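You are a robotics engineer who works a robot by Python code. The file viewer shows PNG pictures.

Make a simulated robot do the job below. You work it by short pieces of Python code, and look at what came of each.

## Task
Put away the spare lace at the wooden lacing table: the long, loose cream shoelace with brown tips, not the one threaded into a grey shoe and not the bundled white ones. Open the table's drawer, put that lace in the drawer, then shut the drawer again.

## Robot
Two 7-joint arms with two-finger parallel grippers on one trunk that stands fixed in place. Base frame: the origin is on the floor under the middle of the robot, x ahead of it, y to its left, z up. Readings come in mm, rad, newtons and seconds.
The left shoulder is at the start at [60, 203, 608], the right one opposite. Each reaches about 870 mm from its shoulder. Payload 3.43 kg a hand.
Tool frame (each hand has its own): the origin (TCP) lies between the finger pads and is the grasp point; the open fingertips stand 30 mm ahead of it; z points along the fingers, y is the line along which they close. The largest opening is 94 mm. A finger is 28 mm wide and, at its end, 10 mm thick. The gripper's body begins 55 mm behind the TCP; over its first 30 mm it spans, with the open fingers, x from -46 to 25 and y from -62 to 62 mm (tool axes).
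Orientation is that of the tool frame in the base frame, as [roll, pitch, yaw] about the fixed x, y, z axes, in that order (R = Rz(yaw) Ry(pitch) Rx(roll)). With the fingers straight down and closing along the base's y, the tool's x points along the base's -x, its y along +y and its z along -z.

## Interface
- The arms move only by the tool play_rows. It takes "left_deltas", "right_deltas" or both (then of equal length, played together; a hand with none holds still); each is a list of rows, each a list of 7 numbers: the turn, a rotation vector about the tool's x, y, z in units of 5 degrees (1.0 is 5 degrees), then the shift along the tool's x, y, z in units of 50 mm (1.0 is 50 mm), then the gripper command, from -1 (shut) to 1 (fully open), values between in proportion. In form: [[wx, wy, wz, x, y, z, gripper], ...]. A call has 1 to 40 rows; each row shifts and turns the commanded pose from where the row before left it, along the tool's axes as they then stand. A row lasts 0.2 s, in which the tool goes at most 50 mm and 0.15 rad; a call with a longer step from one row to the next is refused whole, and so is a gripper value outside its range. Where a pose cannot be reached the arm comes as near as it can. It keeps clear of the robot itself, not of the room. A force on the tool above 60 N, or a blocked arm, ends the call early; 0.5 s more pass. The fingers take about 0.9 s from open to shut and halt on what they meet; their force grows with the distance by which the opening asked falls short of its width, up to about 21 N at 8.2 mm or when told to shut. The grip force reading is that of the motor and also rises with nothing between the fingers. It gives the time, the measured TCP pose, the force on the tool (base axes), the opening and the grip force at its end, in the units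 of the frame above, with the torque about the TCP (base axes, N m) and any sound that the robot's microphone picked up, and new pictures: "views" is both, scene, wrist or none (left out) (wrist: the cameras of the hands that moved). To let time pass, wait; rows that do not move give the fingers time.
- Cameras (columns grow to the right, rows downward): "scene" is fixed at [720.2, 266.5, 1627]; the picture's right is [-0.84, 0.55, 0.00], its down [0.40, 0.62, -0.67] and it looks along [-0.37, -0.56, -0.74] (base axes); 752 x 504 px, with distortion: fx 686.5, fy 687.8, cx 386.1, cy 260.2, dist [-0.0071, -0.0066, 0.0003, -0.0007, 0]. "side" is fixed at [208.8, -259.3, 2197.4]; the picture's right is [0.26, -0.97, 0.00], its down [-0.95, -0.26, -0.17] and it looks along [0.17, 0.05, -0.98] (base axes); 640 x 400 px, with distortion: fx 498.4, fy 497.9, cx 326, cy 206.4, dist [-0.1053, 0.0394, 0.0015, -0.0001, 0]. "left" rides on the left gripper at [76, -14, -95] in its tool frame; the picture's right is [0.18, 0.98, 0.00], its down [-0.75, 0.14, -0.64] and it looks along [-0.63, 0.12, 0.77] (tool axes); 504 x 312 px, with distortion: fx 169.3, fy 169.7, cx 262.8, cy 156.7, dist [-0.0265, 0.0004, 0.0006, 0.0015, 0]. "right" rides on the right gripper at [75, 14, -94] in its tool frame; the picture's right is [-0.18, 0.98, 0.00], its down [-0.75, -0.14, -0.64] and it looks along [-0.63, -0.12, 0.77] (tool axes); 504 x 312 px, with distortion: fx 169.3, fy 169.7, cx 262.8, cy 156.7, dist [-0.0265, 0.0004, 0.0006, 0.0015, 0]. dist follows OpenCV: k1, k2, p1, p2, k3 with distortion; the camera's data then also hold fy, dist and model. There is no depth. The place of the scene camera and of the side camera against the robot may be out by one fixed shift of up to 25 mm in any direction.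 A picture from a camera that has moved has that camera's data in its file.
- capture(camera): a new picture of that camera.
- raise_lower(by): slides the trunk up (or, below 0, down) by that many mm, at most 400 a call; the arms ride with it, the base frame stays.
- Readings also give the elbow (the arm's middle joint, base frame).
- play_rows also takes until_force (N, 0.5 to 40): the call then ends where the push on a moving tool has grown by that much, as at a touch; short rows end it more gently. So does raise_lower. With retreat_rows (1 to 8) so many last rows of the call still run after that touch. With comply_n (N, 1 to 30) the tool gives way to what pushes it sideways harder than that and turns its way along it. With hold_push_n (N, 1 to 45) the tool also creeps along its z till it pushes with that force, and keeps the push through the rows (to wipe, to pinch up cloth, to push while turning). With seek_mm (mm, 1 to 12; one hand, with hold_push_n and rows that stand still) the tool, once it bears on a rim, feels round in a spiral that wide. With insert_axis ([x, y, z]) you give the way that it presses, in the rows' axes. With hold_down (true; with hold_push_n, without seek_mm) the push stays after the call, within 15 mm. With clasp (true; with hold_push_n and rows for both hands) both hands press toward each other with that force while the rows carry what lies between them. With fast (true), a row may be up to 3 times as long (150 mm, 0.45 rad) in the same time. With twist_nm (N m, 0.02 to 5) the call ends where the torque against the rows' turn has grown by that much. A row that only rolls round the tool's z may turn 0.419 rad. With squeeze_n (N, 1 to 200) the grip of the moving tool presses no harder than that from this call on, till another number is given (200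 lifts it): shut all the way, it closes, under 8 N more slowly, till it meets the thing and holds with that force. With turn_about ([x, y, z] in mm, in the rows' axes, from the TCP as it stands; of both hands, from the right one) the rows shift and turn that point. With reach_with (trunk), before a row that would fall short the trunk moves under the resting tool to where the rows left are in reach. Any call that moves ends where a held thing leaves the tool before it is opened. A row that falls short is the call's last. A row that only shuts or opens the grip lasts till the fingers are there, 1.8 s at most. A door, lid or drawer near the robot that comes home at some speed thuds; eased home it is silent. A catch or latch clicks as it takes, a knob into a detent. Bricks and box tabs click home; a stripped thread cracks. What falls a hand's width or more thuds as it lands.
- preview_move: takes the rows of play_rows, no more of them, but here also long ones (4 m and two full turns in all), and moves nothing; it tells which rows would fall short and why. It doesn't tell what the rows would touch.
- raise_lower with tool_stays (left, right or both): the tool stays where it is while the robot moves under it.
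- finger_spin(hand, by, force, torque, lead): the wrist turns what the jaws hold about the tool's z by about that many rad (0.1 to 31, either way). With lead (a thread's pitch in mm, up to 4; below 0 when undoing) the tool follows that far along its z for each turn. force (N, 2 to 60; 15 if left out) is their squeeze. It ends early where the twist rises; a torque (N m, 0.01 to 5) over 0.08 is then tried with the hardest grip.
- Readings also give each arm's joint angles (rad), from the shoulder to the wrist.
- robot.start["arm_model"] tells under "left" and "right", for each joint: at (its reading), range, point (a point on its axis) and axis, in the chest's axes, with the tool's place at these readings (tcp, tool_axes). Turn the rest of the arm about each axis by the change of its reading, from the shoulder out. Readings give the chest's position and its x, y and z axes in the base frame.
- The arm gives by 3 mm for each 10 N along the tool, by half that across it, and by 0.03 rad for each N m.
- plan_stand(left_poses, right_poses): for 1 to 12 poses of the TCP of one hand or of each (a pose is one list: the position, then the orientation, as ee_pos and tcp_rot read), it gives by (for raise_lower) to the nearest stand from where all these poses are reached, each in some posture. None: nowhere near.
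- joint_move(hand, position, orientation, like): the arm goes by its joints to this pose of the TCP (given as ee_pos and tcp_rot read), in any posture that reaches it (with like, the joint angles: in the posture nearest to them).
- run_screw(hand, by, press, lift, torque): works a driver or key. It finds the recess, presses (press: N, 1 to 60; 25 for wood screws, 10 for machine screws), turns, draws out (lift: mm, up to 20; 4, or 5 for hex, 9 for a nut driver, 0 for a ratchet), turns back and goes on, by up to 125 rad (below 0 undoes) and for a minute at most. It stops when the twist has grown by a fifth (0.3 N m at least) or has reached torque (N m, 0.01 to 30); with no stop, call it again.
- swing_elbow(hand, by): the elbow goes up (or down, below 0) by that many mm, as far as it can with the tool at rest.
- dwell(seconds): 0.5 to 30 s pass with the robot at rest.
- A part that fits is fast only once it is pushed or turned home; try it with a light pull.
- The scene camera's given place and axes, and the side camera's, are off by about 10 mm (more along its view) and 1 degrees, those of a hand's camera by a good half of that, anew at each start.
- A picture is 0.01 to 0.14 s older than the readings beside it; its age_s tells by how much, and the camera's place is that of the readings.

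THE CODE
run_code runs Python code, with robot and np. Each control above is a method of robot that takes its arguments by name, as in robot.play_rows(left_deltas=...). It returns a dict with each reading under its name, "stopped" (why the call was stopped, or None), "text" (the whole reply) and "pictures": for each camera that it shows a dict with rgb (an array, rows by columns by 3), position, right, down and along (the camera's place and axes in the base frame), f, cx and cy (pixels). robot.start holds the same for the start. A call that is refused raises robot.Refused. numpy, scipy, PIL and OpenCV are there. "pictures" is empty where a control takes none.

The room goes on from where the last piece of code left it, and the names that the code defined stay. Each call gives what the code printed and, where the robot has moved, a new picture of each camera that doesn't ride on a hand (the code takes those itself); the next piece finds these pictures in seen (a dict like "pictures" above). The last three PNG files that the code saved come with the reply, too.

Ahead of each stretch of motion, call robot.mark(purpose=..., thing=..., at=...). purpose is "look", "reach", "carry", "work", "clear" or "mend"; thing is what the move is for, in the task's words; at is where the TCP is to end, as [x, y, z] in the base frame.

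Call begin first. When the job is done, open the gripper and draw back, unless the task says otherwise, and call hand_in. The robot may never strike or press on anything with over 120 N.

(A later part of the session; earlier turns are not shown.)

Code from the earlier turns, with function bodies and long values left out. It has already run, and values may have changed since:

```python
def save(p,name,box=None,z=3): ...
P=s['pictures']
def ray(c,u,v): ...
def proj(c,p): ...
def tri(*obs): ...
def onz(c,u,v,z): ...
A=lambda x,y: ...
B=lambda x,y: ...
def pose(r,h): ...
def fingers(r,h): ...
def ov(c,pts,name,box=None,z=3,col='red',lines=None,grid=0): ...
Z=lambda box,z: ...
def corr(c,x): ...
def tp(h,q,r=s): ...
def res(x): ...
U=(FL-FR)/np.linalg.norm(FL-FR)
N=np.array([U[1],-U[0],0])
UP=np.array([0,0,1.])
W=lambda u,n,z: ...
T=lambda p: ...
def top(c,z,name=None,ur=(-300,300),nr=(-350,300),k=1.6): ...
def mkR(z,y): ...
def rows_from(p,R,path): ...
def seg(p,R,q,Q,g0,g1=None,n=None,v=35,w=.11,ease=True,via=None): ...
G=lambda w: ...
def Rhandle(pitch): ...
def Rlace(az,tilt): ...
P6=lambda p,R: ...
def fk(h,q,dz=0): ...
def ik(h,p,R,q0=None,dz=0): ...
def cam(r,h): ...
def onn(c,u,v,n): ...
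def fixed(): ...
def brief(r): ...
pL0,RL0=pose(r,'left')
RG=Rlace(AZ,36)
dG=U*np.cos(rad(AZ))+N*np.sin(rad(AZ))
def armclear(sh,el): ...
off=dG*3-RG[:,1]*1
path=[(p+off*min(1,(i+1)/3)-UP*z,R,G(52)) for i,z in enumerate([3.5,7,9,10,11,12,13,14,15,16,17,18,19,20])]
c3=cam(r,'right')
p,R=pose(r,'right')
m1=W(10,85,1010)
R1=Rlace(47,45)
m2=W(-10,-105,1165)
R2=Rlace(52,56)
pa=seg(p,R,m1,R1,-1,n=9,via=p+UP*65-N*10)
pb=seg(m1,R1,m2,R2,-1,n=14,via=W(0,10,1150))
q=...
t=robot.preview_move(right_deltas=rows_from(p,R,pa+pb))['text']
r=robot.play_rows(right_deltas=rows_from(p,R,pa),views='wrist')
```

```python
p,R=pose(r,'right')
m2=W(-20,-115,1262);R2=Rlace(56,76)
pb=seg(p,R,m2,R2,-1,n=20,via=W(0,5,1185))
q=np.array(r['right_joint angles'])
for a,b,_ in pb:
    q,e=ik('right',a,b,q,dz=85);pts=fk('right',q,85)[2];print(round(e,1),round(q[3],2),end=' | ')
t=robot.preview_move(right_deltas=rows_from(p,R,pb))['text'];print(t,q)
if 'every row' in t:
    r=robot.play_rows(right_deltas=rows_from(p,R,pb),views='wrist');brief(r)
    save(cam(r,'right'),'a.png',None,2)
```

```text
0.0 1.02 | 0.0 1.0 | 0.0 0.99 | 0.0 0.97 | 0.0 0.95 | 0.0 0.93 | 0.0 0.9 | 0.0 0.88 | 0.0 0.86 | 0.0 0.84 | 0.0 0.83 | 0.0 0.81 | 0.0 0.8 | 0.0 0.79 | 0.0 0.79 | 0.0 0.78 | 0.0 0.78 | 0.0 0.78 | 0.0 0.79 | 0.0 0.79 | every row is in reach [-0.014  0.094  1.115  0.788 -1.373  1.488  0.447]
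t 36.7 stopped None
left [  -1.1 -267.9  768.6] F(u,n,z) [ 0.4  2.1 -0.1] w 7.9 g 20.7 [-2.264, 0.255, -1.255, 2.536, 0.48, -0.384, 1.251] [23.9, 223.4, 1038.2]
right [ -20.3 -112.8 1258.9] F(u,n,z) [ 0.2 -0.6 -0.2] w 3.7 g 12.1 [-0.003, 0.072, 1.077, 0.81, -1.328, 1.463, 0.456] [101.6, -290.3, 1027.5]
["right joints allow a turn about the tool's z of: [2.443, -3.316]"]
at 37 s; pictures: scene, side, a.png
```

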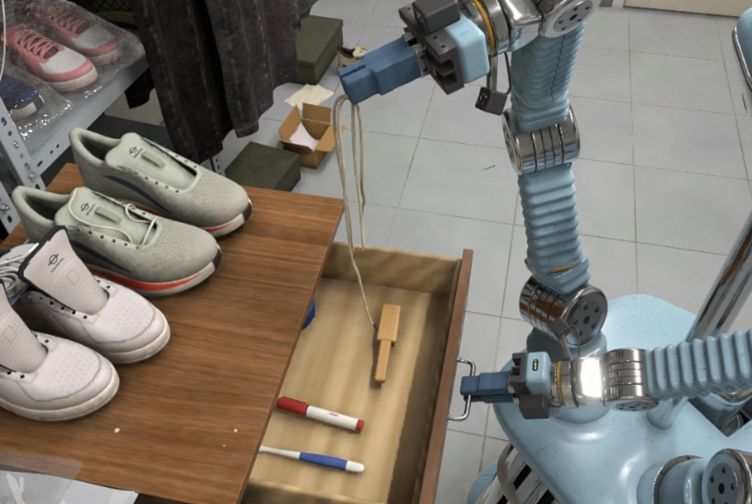

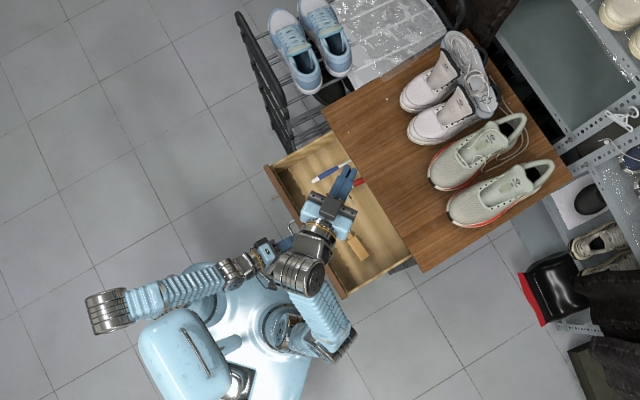

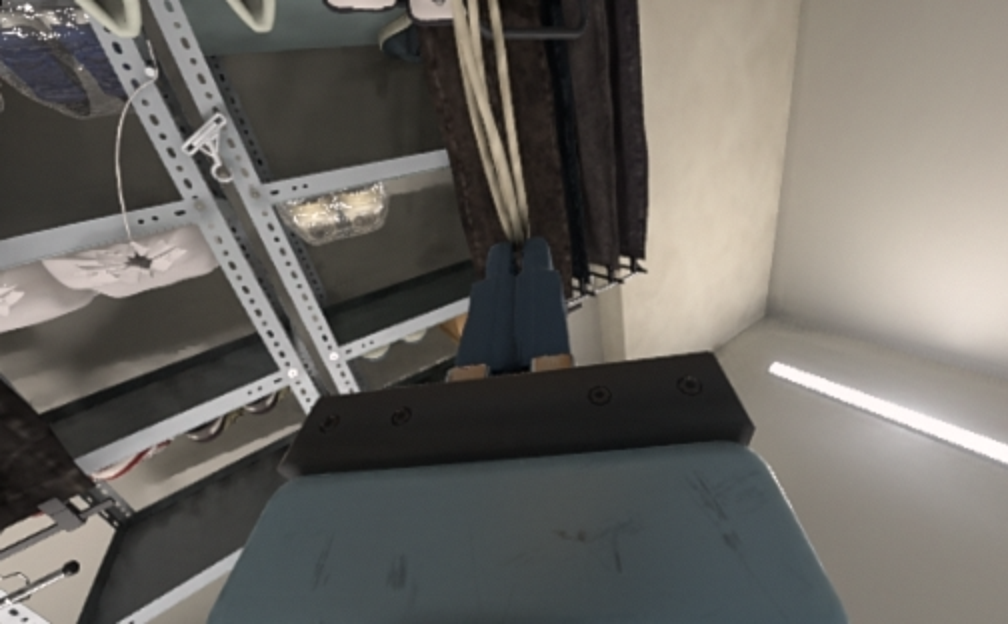

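```python
p,R=pose(r,'right');k=np.array([14,0,30.]);g0=p+R@k
R3=Rlace(43,22);g3=W(-70,-74,778)
pc=[(a-b@k,b,g) for a,b,g in seg(g0,R,g3,R3,-1,n=28,via=W(-75,-58,1060))]
q=np.array(r['right_joint angles'])
for a,b,_ in pc:
    q,e=ik('right',a,b,q,dz=85);pts=fk('right',q,85)[2];print(round(e,1),armclear(pts[1],pts[3]).round(),end=' | ')
print(T([a+b@np.array([x,y,z]) for x in(-46,25) for y in(-62,62) for z in(-55,)]),T(a+b@np.array([95,14,-90])))
t=robot.preview_move(right_deltas=rows_from(p,R,pc))['text'];print(t,q)
if 'every row' in t:
    r=robot.play_rows(right_deltas=rows_from(p,R,pc),views='wrist');brief(r)
    save(cam(r,'right'),'a.png',None,2.4)
```

```text
0.0 78.0 | 0.0 82.0 | 0.0 87.0 | 0.0 91.0 | 0.0 95.0 | 0.0 98.0 | 0.0 102.0 | 0.0 105.0 | 0.0 107.0 | 0.0 109.0 | 0.0 111.0 | 0.0 113.0 | 0.0 115.0 | 0.0 116.0 | 0.0 117.0 | 0.0 118.0 | 0.0 118.0 | 0.0 118.0 | 0.0 118.0 | 0.0 118.0 | 0.0 117.0 | 0.0 116.0 | 0.0 115.0 | 0.0 113.0 | 0.0 111.0 | 0.0 110.0 | 0.0 108.0 | 0.0 106.0 | [[ -94.9  -12.4  879.3]
 [ -10.3 -103.1  879.3]
 [-143.   -57.3  852.7]
 [ -58.5 -148.   852.7]] [-148.3 -166.1  858.9]
every row is in reach [ 0.125 -0.244  0.13   1.985 -0.324  1.025  0.002]
t 46.2 stopped None
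left [  -1.1 -268.3  768.7] F(u,n,z) [-0.   0.4 -0.1] w 7.9 g 21.3 [-2.271, 0.253, -1.26, 2.536, 0.483, -0.384, 1.248] [22.8, 224.6, 1035.4]
right [-69.2 -72.6 811.2] F(u,n,z) [ 0.1  0.2 -0.4] w 3.7 g 12.3 [0.195, -0.258, 0.188, 1.986, -0.298, 1.023, -0.023] [9.9, -304.6, 1020.7]
["right joints allow a turn about the tool's z of: [4.189, -3.142]"]
at 47 s; pictures: scene, side, a.png
```

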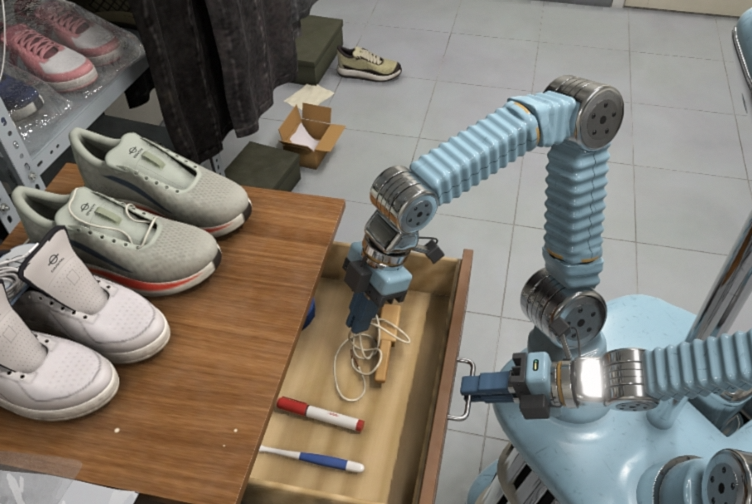

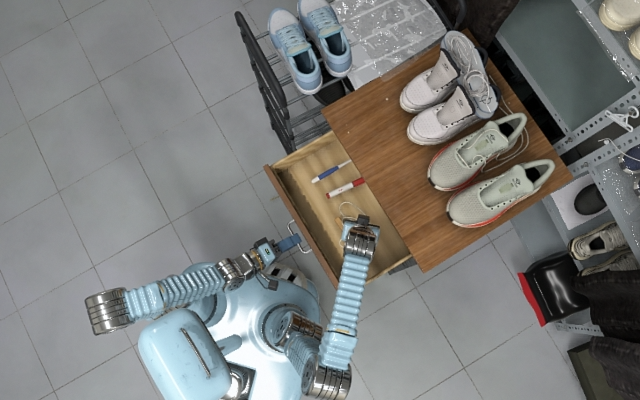

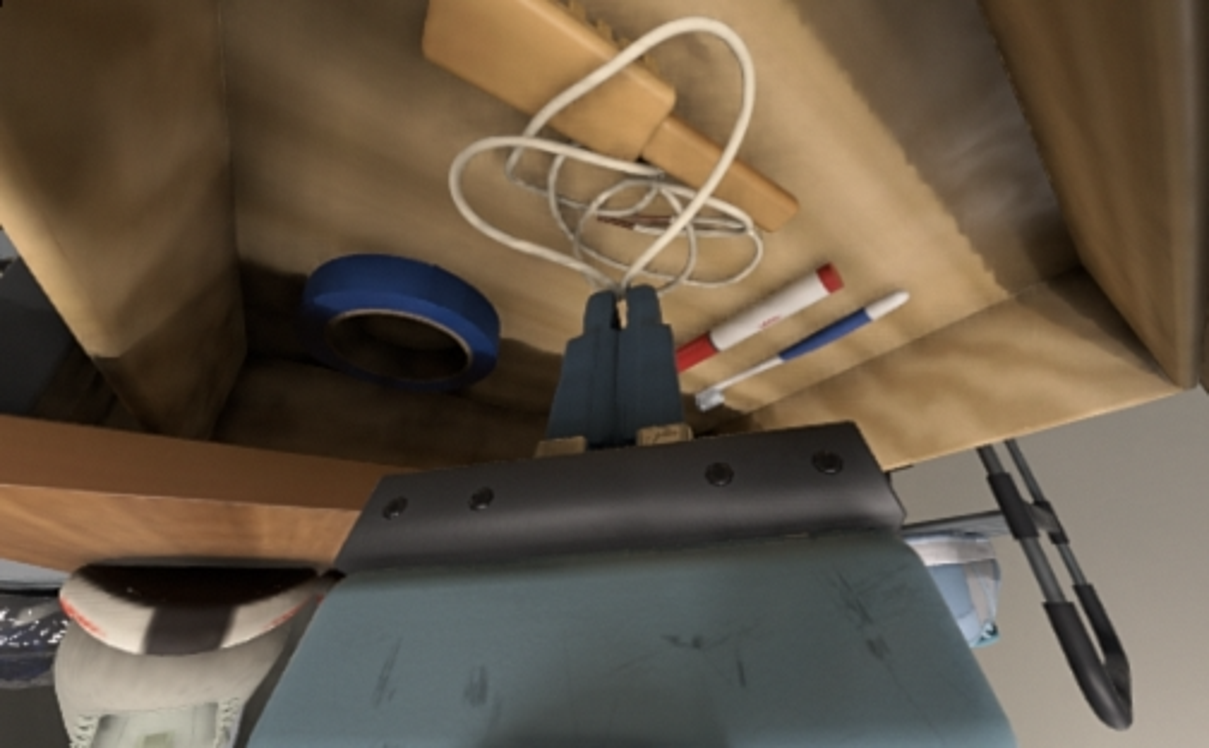

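```python
p,R=pose(r,'right');q=p-UP*24-N*6
r=robot.play_rows(right_deltas=rows_from(p,R,seg(p,R,q,R,-1,n=3)));
away=W(-300,-140,965)
robot.mark(purpose='clear',thing='the long, loose cream shoelace',at=[float(a) for a in away])
p,R=pose(r,'right');up=p+UP*110-N*12-U*12
path=[(p,R,G(36))]+seg(p,R,up,R,G(36),G(50),n=6)
r=robot.play_rows(right_deltas=rows_from(p,R,path),squeeze_n=200,views='wrist');brief(r)
save(cam(r,'right'),'a.png',None,2.4)
```

```text
t 50.5 stopped None
left [  -1.1 -268.3  768.7] F(u,n,z) [ 0.1 -0.4  0. ] w 7.9 g 20.6 [-2.271, 0.253, -1.26, 2.536, 0.483, -0.384, 1.248] [22.8, 224.6, 1035.4]
right [-80.6 -91.9 898.5] F(u,n,z) [ 0.1 -0.2  0.2] w 49.8 g 0.0 [0.162, -0.298, 0.241, 1.765, -0.272, 1.299, -0.017] [-3.9, -302.1, 1017.1]
["right joints allow a turn about the tool's z of: [4.014, -3.142]"]
at 50 s; pictures: scene, side, a.png
```

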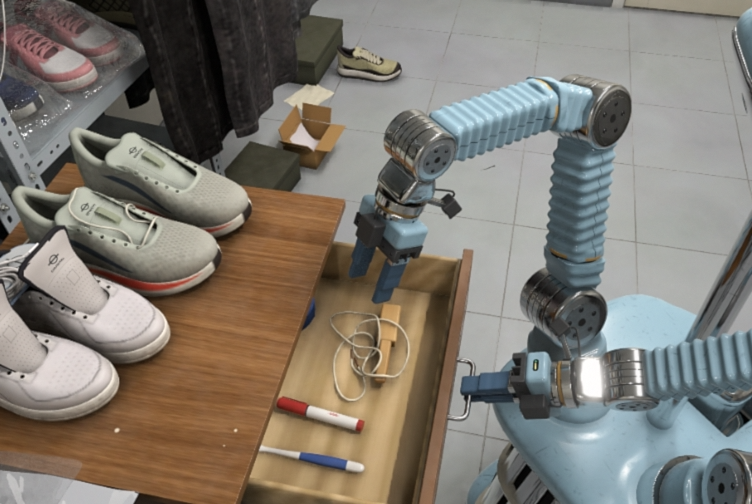

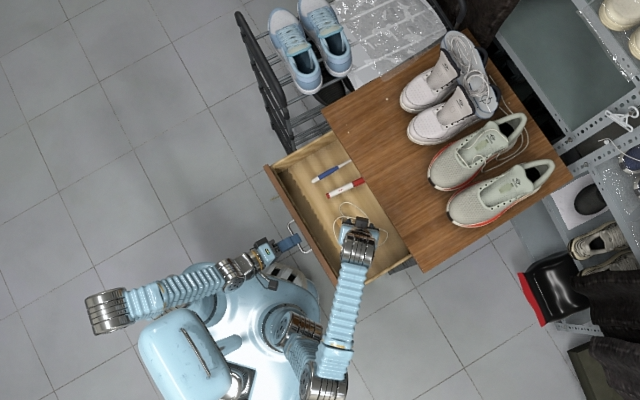

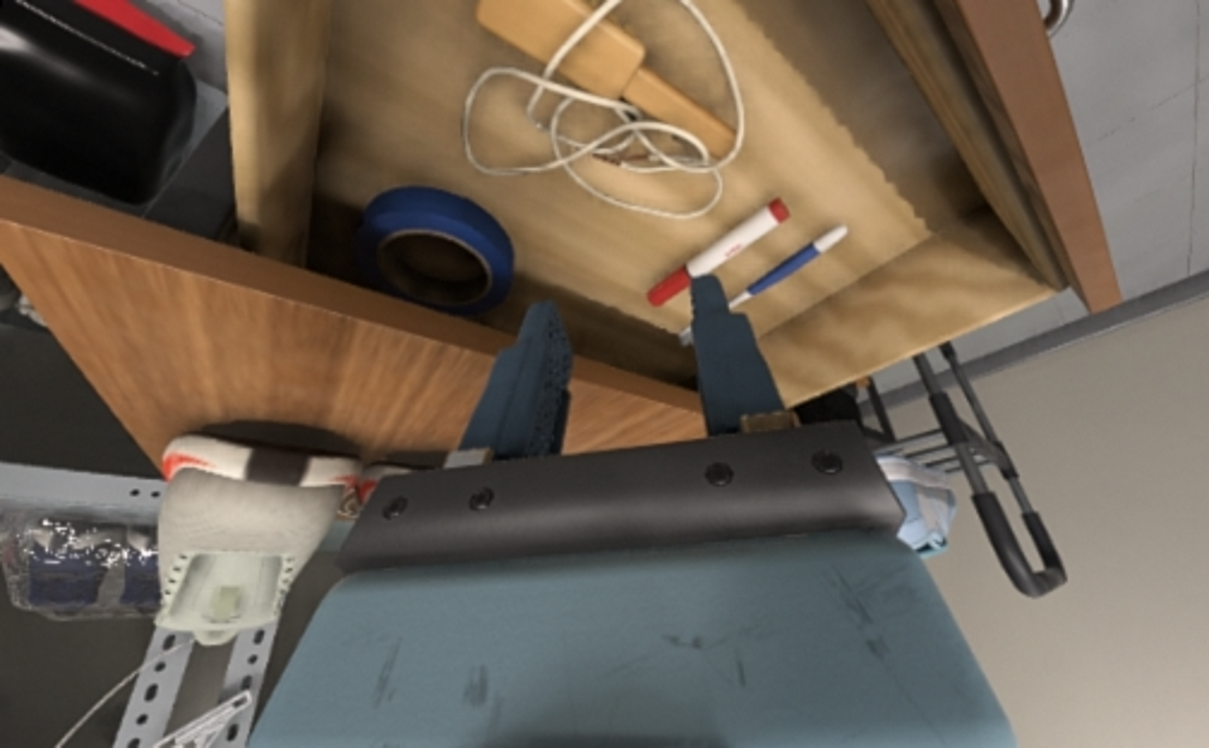

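```python
p,R=pose(r,'right')
r=robot.play_rows(right_deltas=rows_from(p,R,seg(p,R,away,Rlace(44,8),G(50),1,n=8,via=p+UP*55-U*70-N*20)));brief(r)
save(robot.capture(camera='scene')['pictures']['scene'],'b.png',(230,220,500,504),3.5)
p,R=pose(r,'left');tg=pL0-N*22;tg=tg+U*0.7+UP*.5
path=seg(p,R,tg,R,-1,n=20)
t=robot.preview_move(left_deltas=rows_from(p,R,path))['text'];print(t)
if 'every row' in t:
    robot.mark(purpose='work',thing="the table's drawer (push it shut)",at=[float(a) for a in pL0])
    r=robot.play_rows(left_deltas=rows_from(p,R,path),comply_n=8);brief(r)
    if not r['stopped']:
        p,R=pose(r,'left');d=(pL0-p)@N+5
        r=robot.play_rows(left_deltas=rows_from(p,R,seg(p,R,p+N*d,R,-1,n=11,ease=False)),until_force=9,views='wrist');brief(r)
        save(cam(r,'left'),'a.png',None,2.5)
print(T(pL0))
```

```text
t 53.2 stopped None
left [  -1.1 -268.3  768.7] F(u,n,z) [1.2 0.2 0.1] w 7.9 g 20.8 [-2.269, 0.253, -1.26, 2.536, 0.483, -0.384, 1.248] [22.8, 224.6, 1035.4]
right [-299.  -137.1  964.5] F(u,n,z) [ 0.9 -0.1 -0.4] w 93.8 g 0.0 [0.194, -0.487, -0.054, 1.485, -0.339, 1.894, -0.459] [-65.0, -293.0, 999.7]
["right joints allow a turn about the tool's z of: [4.538, -2.793]"]
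every row is in reach
t 57.6 stopped None
left [ -1.7 -36.7 767.3] F(u,n,z) [-2.6 -3.1  1.5] w 7.9 g 20.6 [-1.312, 0.74, -0.529, 1.775, 0.096, -0.204, 1.621] [140.5, 56.2, 995.3]
right [-298.2 -138.3  964.9] F(u,n,z) [-0.2  0.1  0. ] w 93.8 g 0.1 [0.194, -0.489, -0.051, 1.484, -0.339, 1.895, -0.456] [-65.0, -293.0, 999.7]
["left joints allow a turn about the tool's z of: [2.967, -4.014]"]
t 60.3 stopped stopped in row 11 (left hand): the force on the tool changed by as much as was asked; the commanded pose now lies on the row's line, as far along as the tool got
left [ -2.1 -12.8 767. ] F(u,n,z) [-0.8 -5.2  2.8] w 7.9 g 20.3 [-1.269, 0.791, -0.499, 1.681, 0.094, -0.168, 1.62] [156.9, 42.8, 981.4]
right [-298.2 -138.2  965. ] F(u,n,z) [ 0.2 -0.3 -0.4] w 93.8 g 0.1 [0.194, -0.489, -0.051, 1.484, -0.337, 1.895, -0.457] [-65.0, -293.0, 999.7]
["left joints allow a turn about the tool's z of: [4.363, -4.014]", 'heard: thud', "stopped in row 11 (left hand): the force on the tool changed by as much as was asked; the commanded pose now lies on the row's line, as far along as the tool got"]
[ -2.  -12.5 767.6]
at 60 s; pictures: scene, side, b.png, a.png
```

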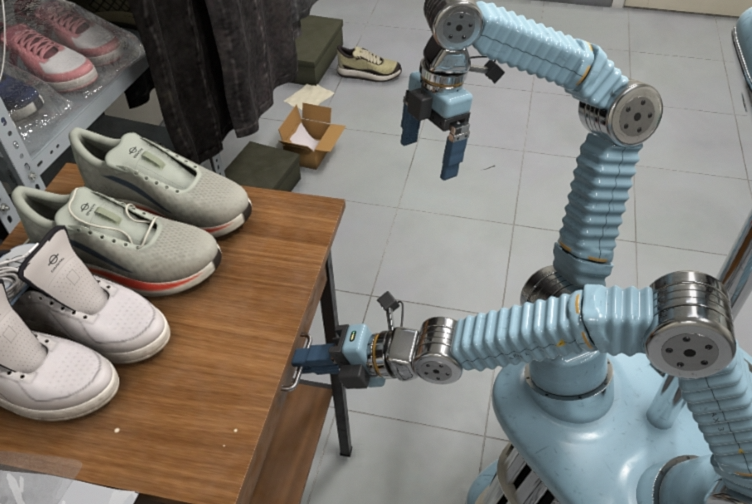

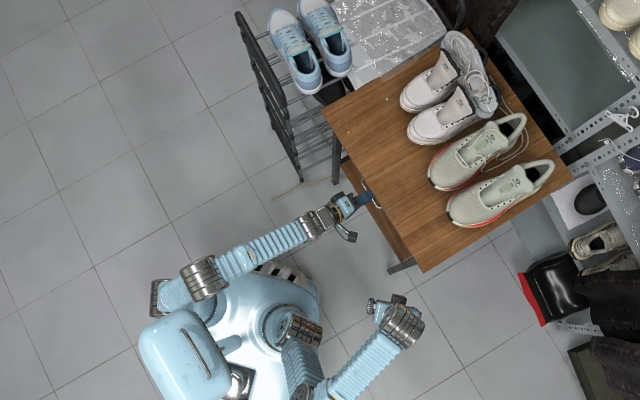

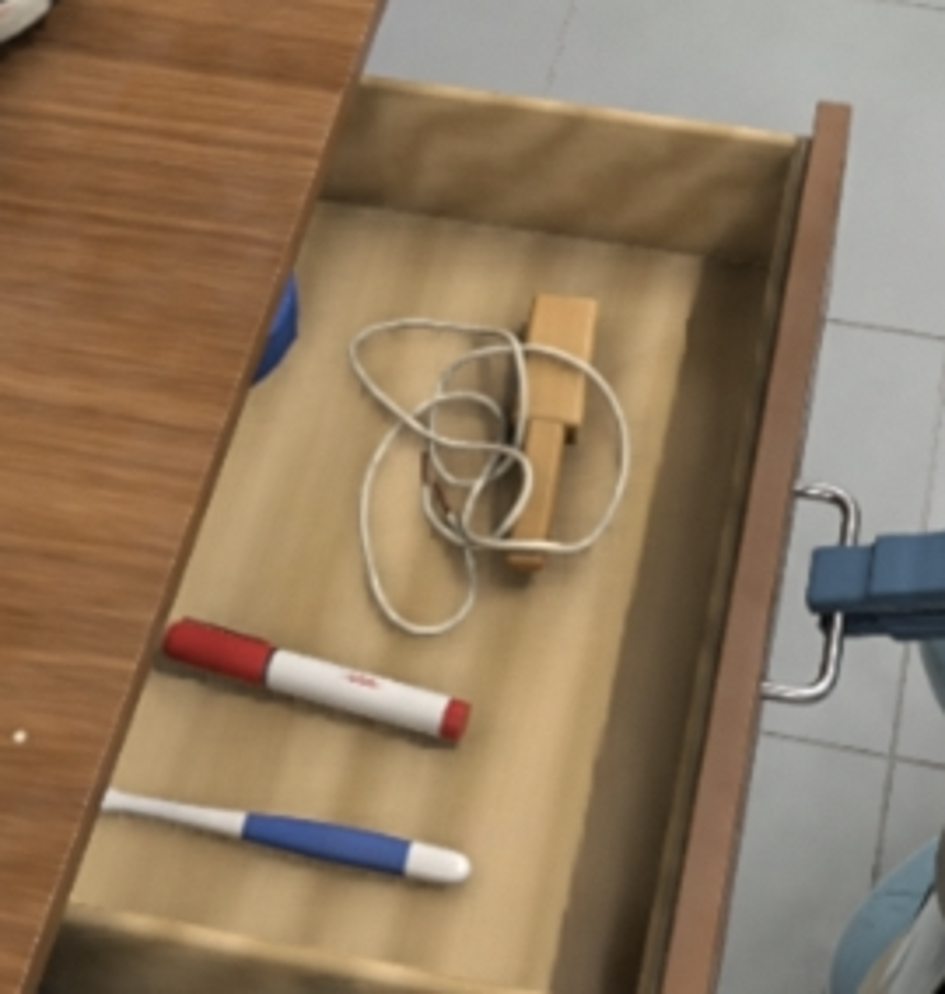

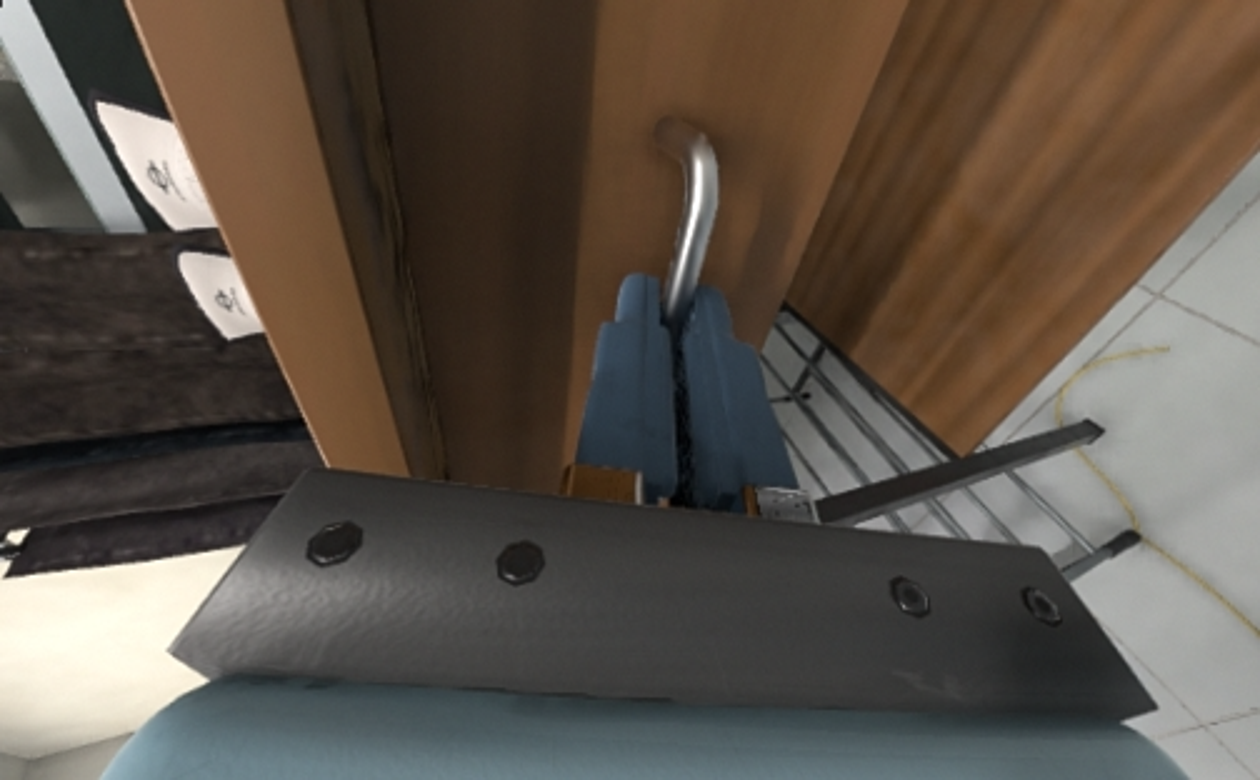

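```python
p,R=pose(r,'left');end=p-R[:,2]*140
robot.mark(purpose='clear',thing="the table's drawer handle",at=[float(a) for a in end])
sg=seg(p,R,end,R,0,n=8)
path=[(p,R,G(22))]+[(a,b,G(w)) for (a,b,_),w in zip(sg,[22,22,22,34,50,66,82,94])]
r=robot.play_rows(left_deltas=rows_from(p,R,path),views='both');brief(r)
save(cam(r,'left'),'a.png',None,2.2)
for k,nm in(('scene','b.png'),('side','c.png')):
    now=robot.capture(camera=k)['pictures'][k]['rgb'];b=(0,100,380,504) if k=='scene' else (280,0,620,300)
    a0=P[k]['rgb'][b[1]:b[3],b[0]:b[2]];a1=now[b[1]:b[3],b[0]:b[2]]
    save(np.hstack([a1,np.clip(np.abs(a1.astype(int)-a0)*3,0,255).astype(np.uint8)]),nm,None,2)
```

```text
t 63.1 stopped None
left [   0.5 -143.9  820.3] F(u,n,z) [-0.4 -0.4  0.5] w 94.0 g 0.1 [-1.689, 0.454, -0.831, 2.079, 0.222, -0.157, 1.489] [64.7, 141.0, 1030.9]
right [-298.1 -138.3  965. ] F(u,n,z) [0.1 0.8 0.1] w 93.8 g 0.1 [0.194, -0.487, -0.051, 1.484, -0.337, 1.897, -0.457] [-65.6, -288.7, 1003.9]
["left joints allow a turn about the tool's z of: [2.443, -2.443]"]
at 63 s; pictures: scene, side, a.png, b.png, c.png
```

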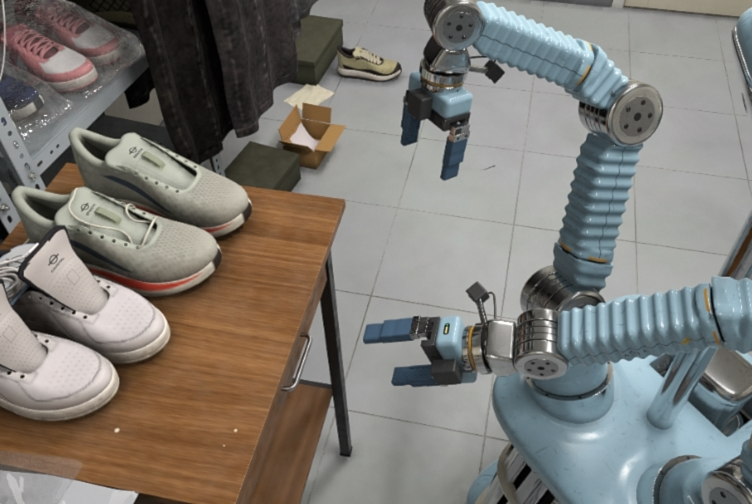

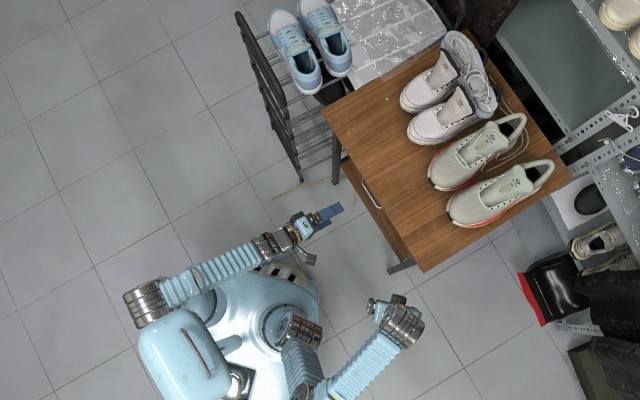

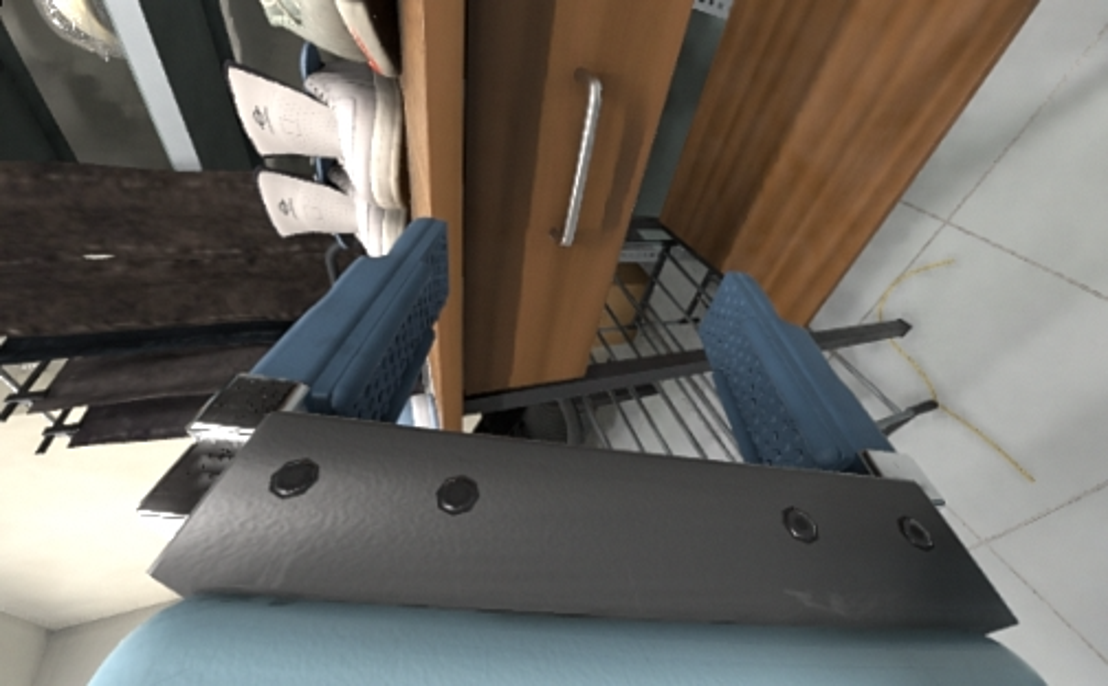

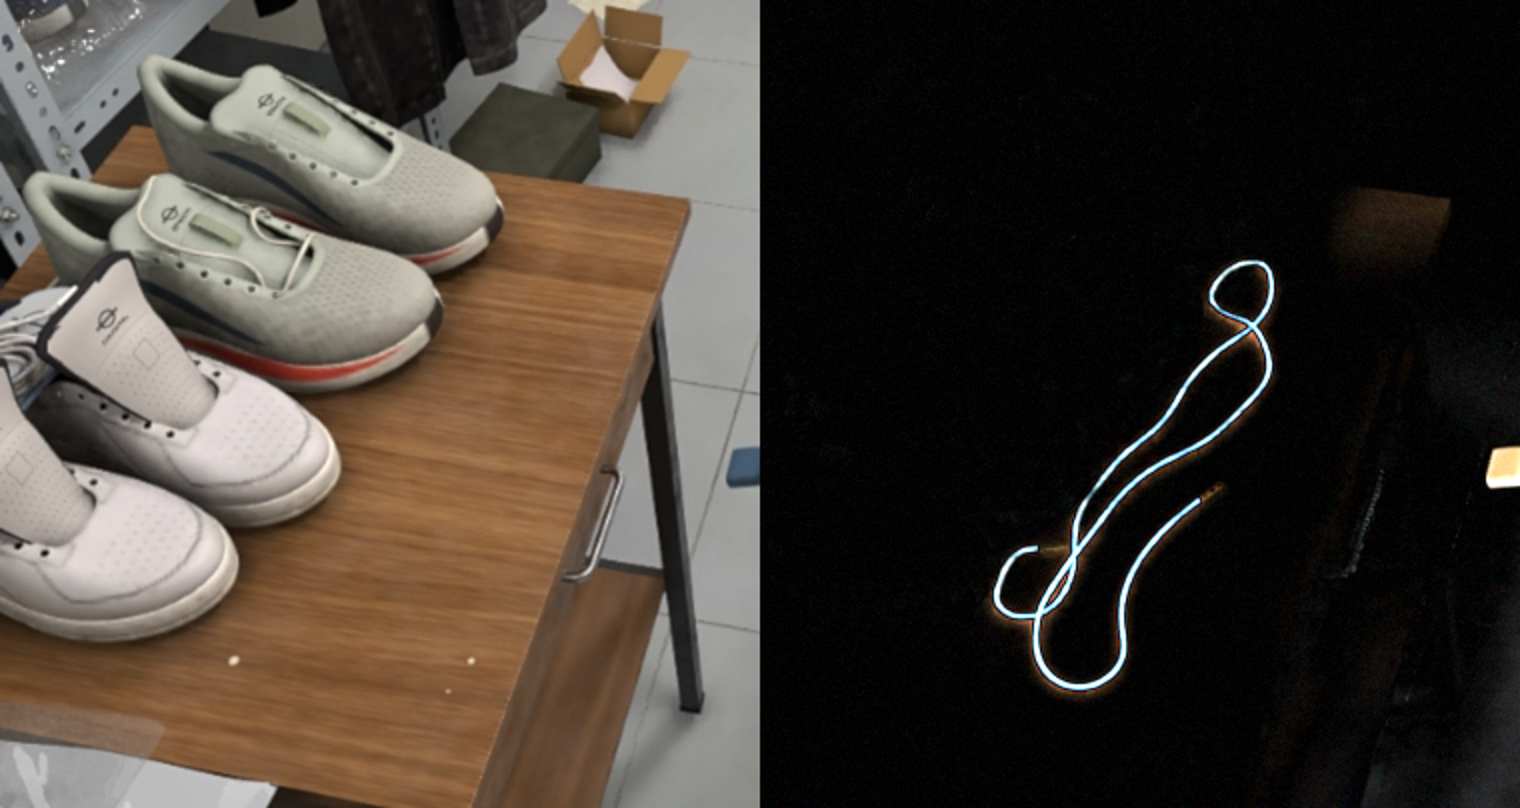

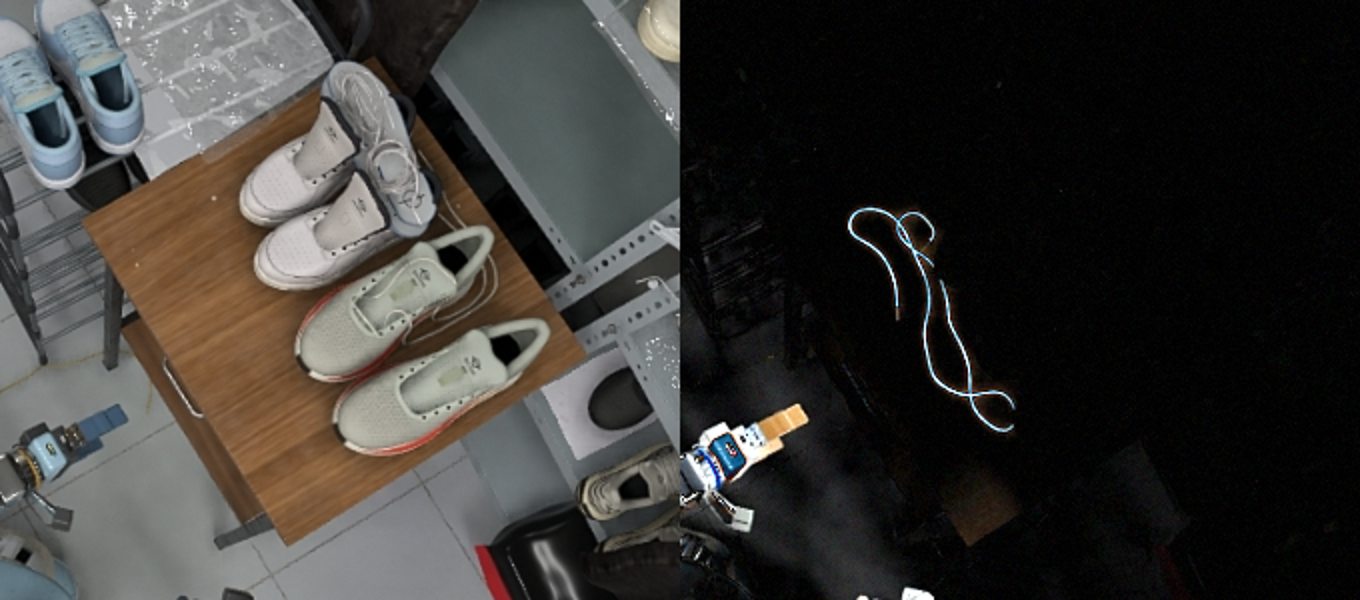

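Request:
hand_in()

```text
Handed in.
```

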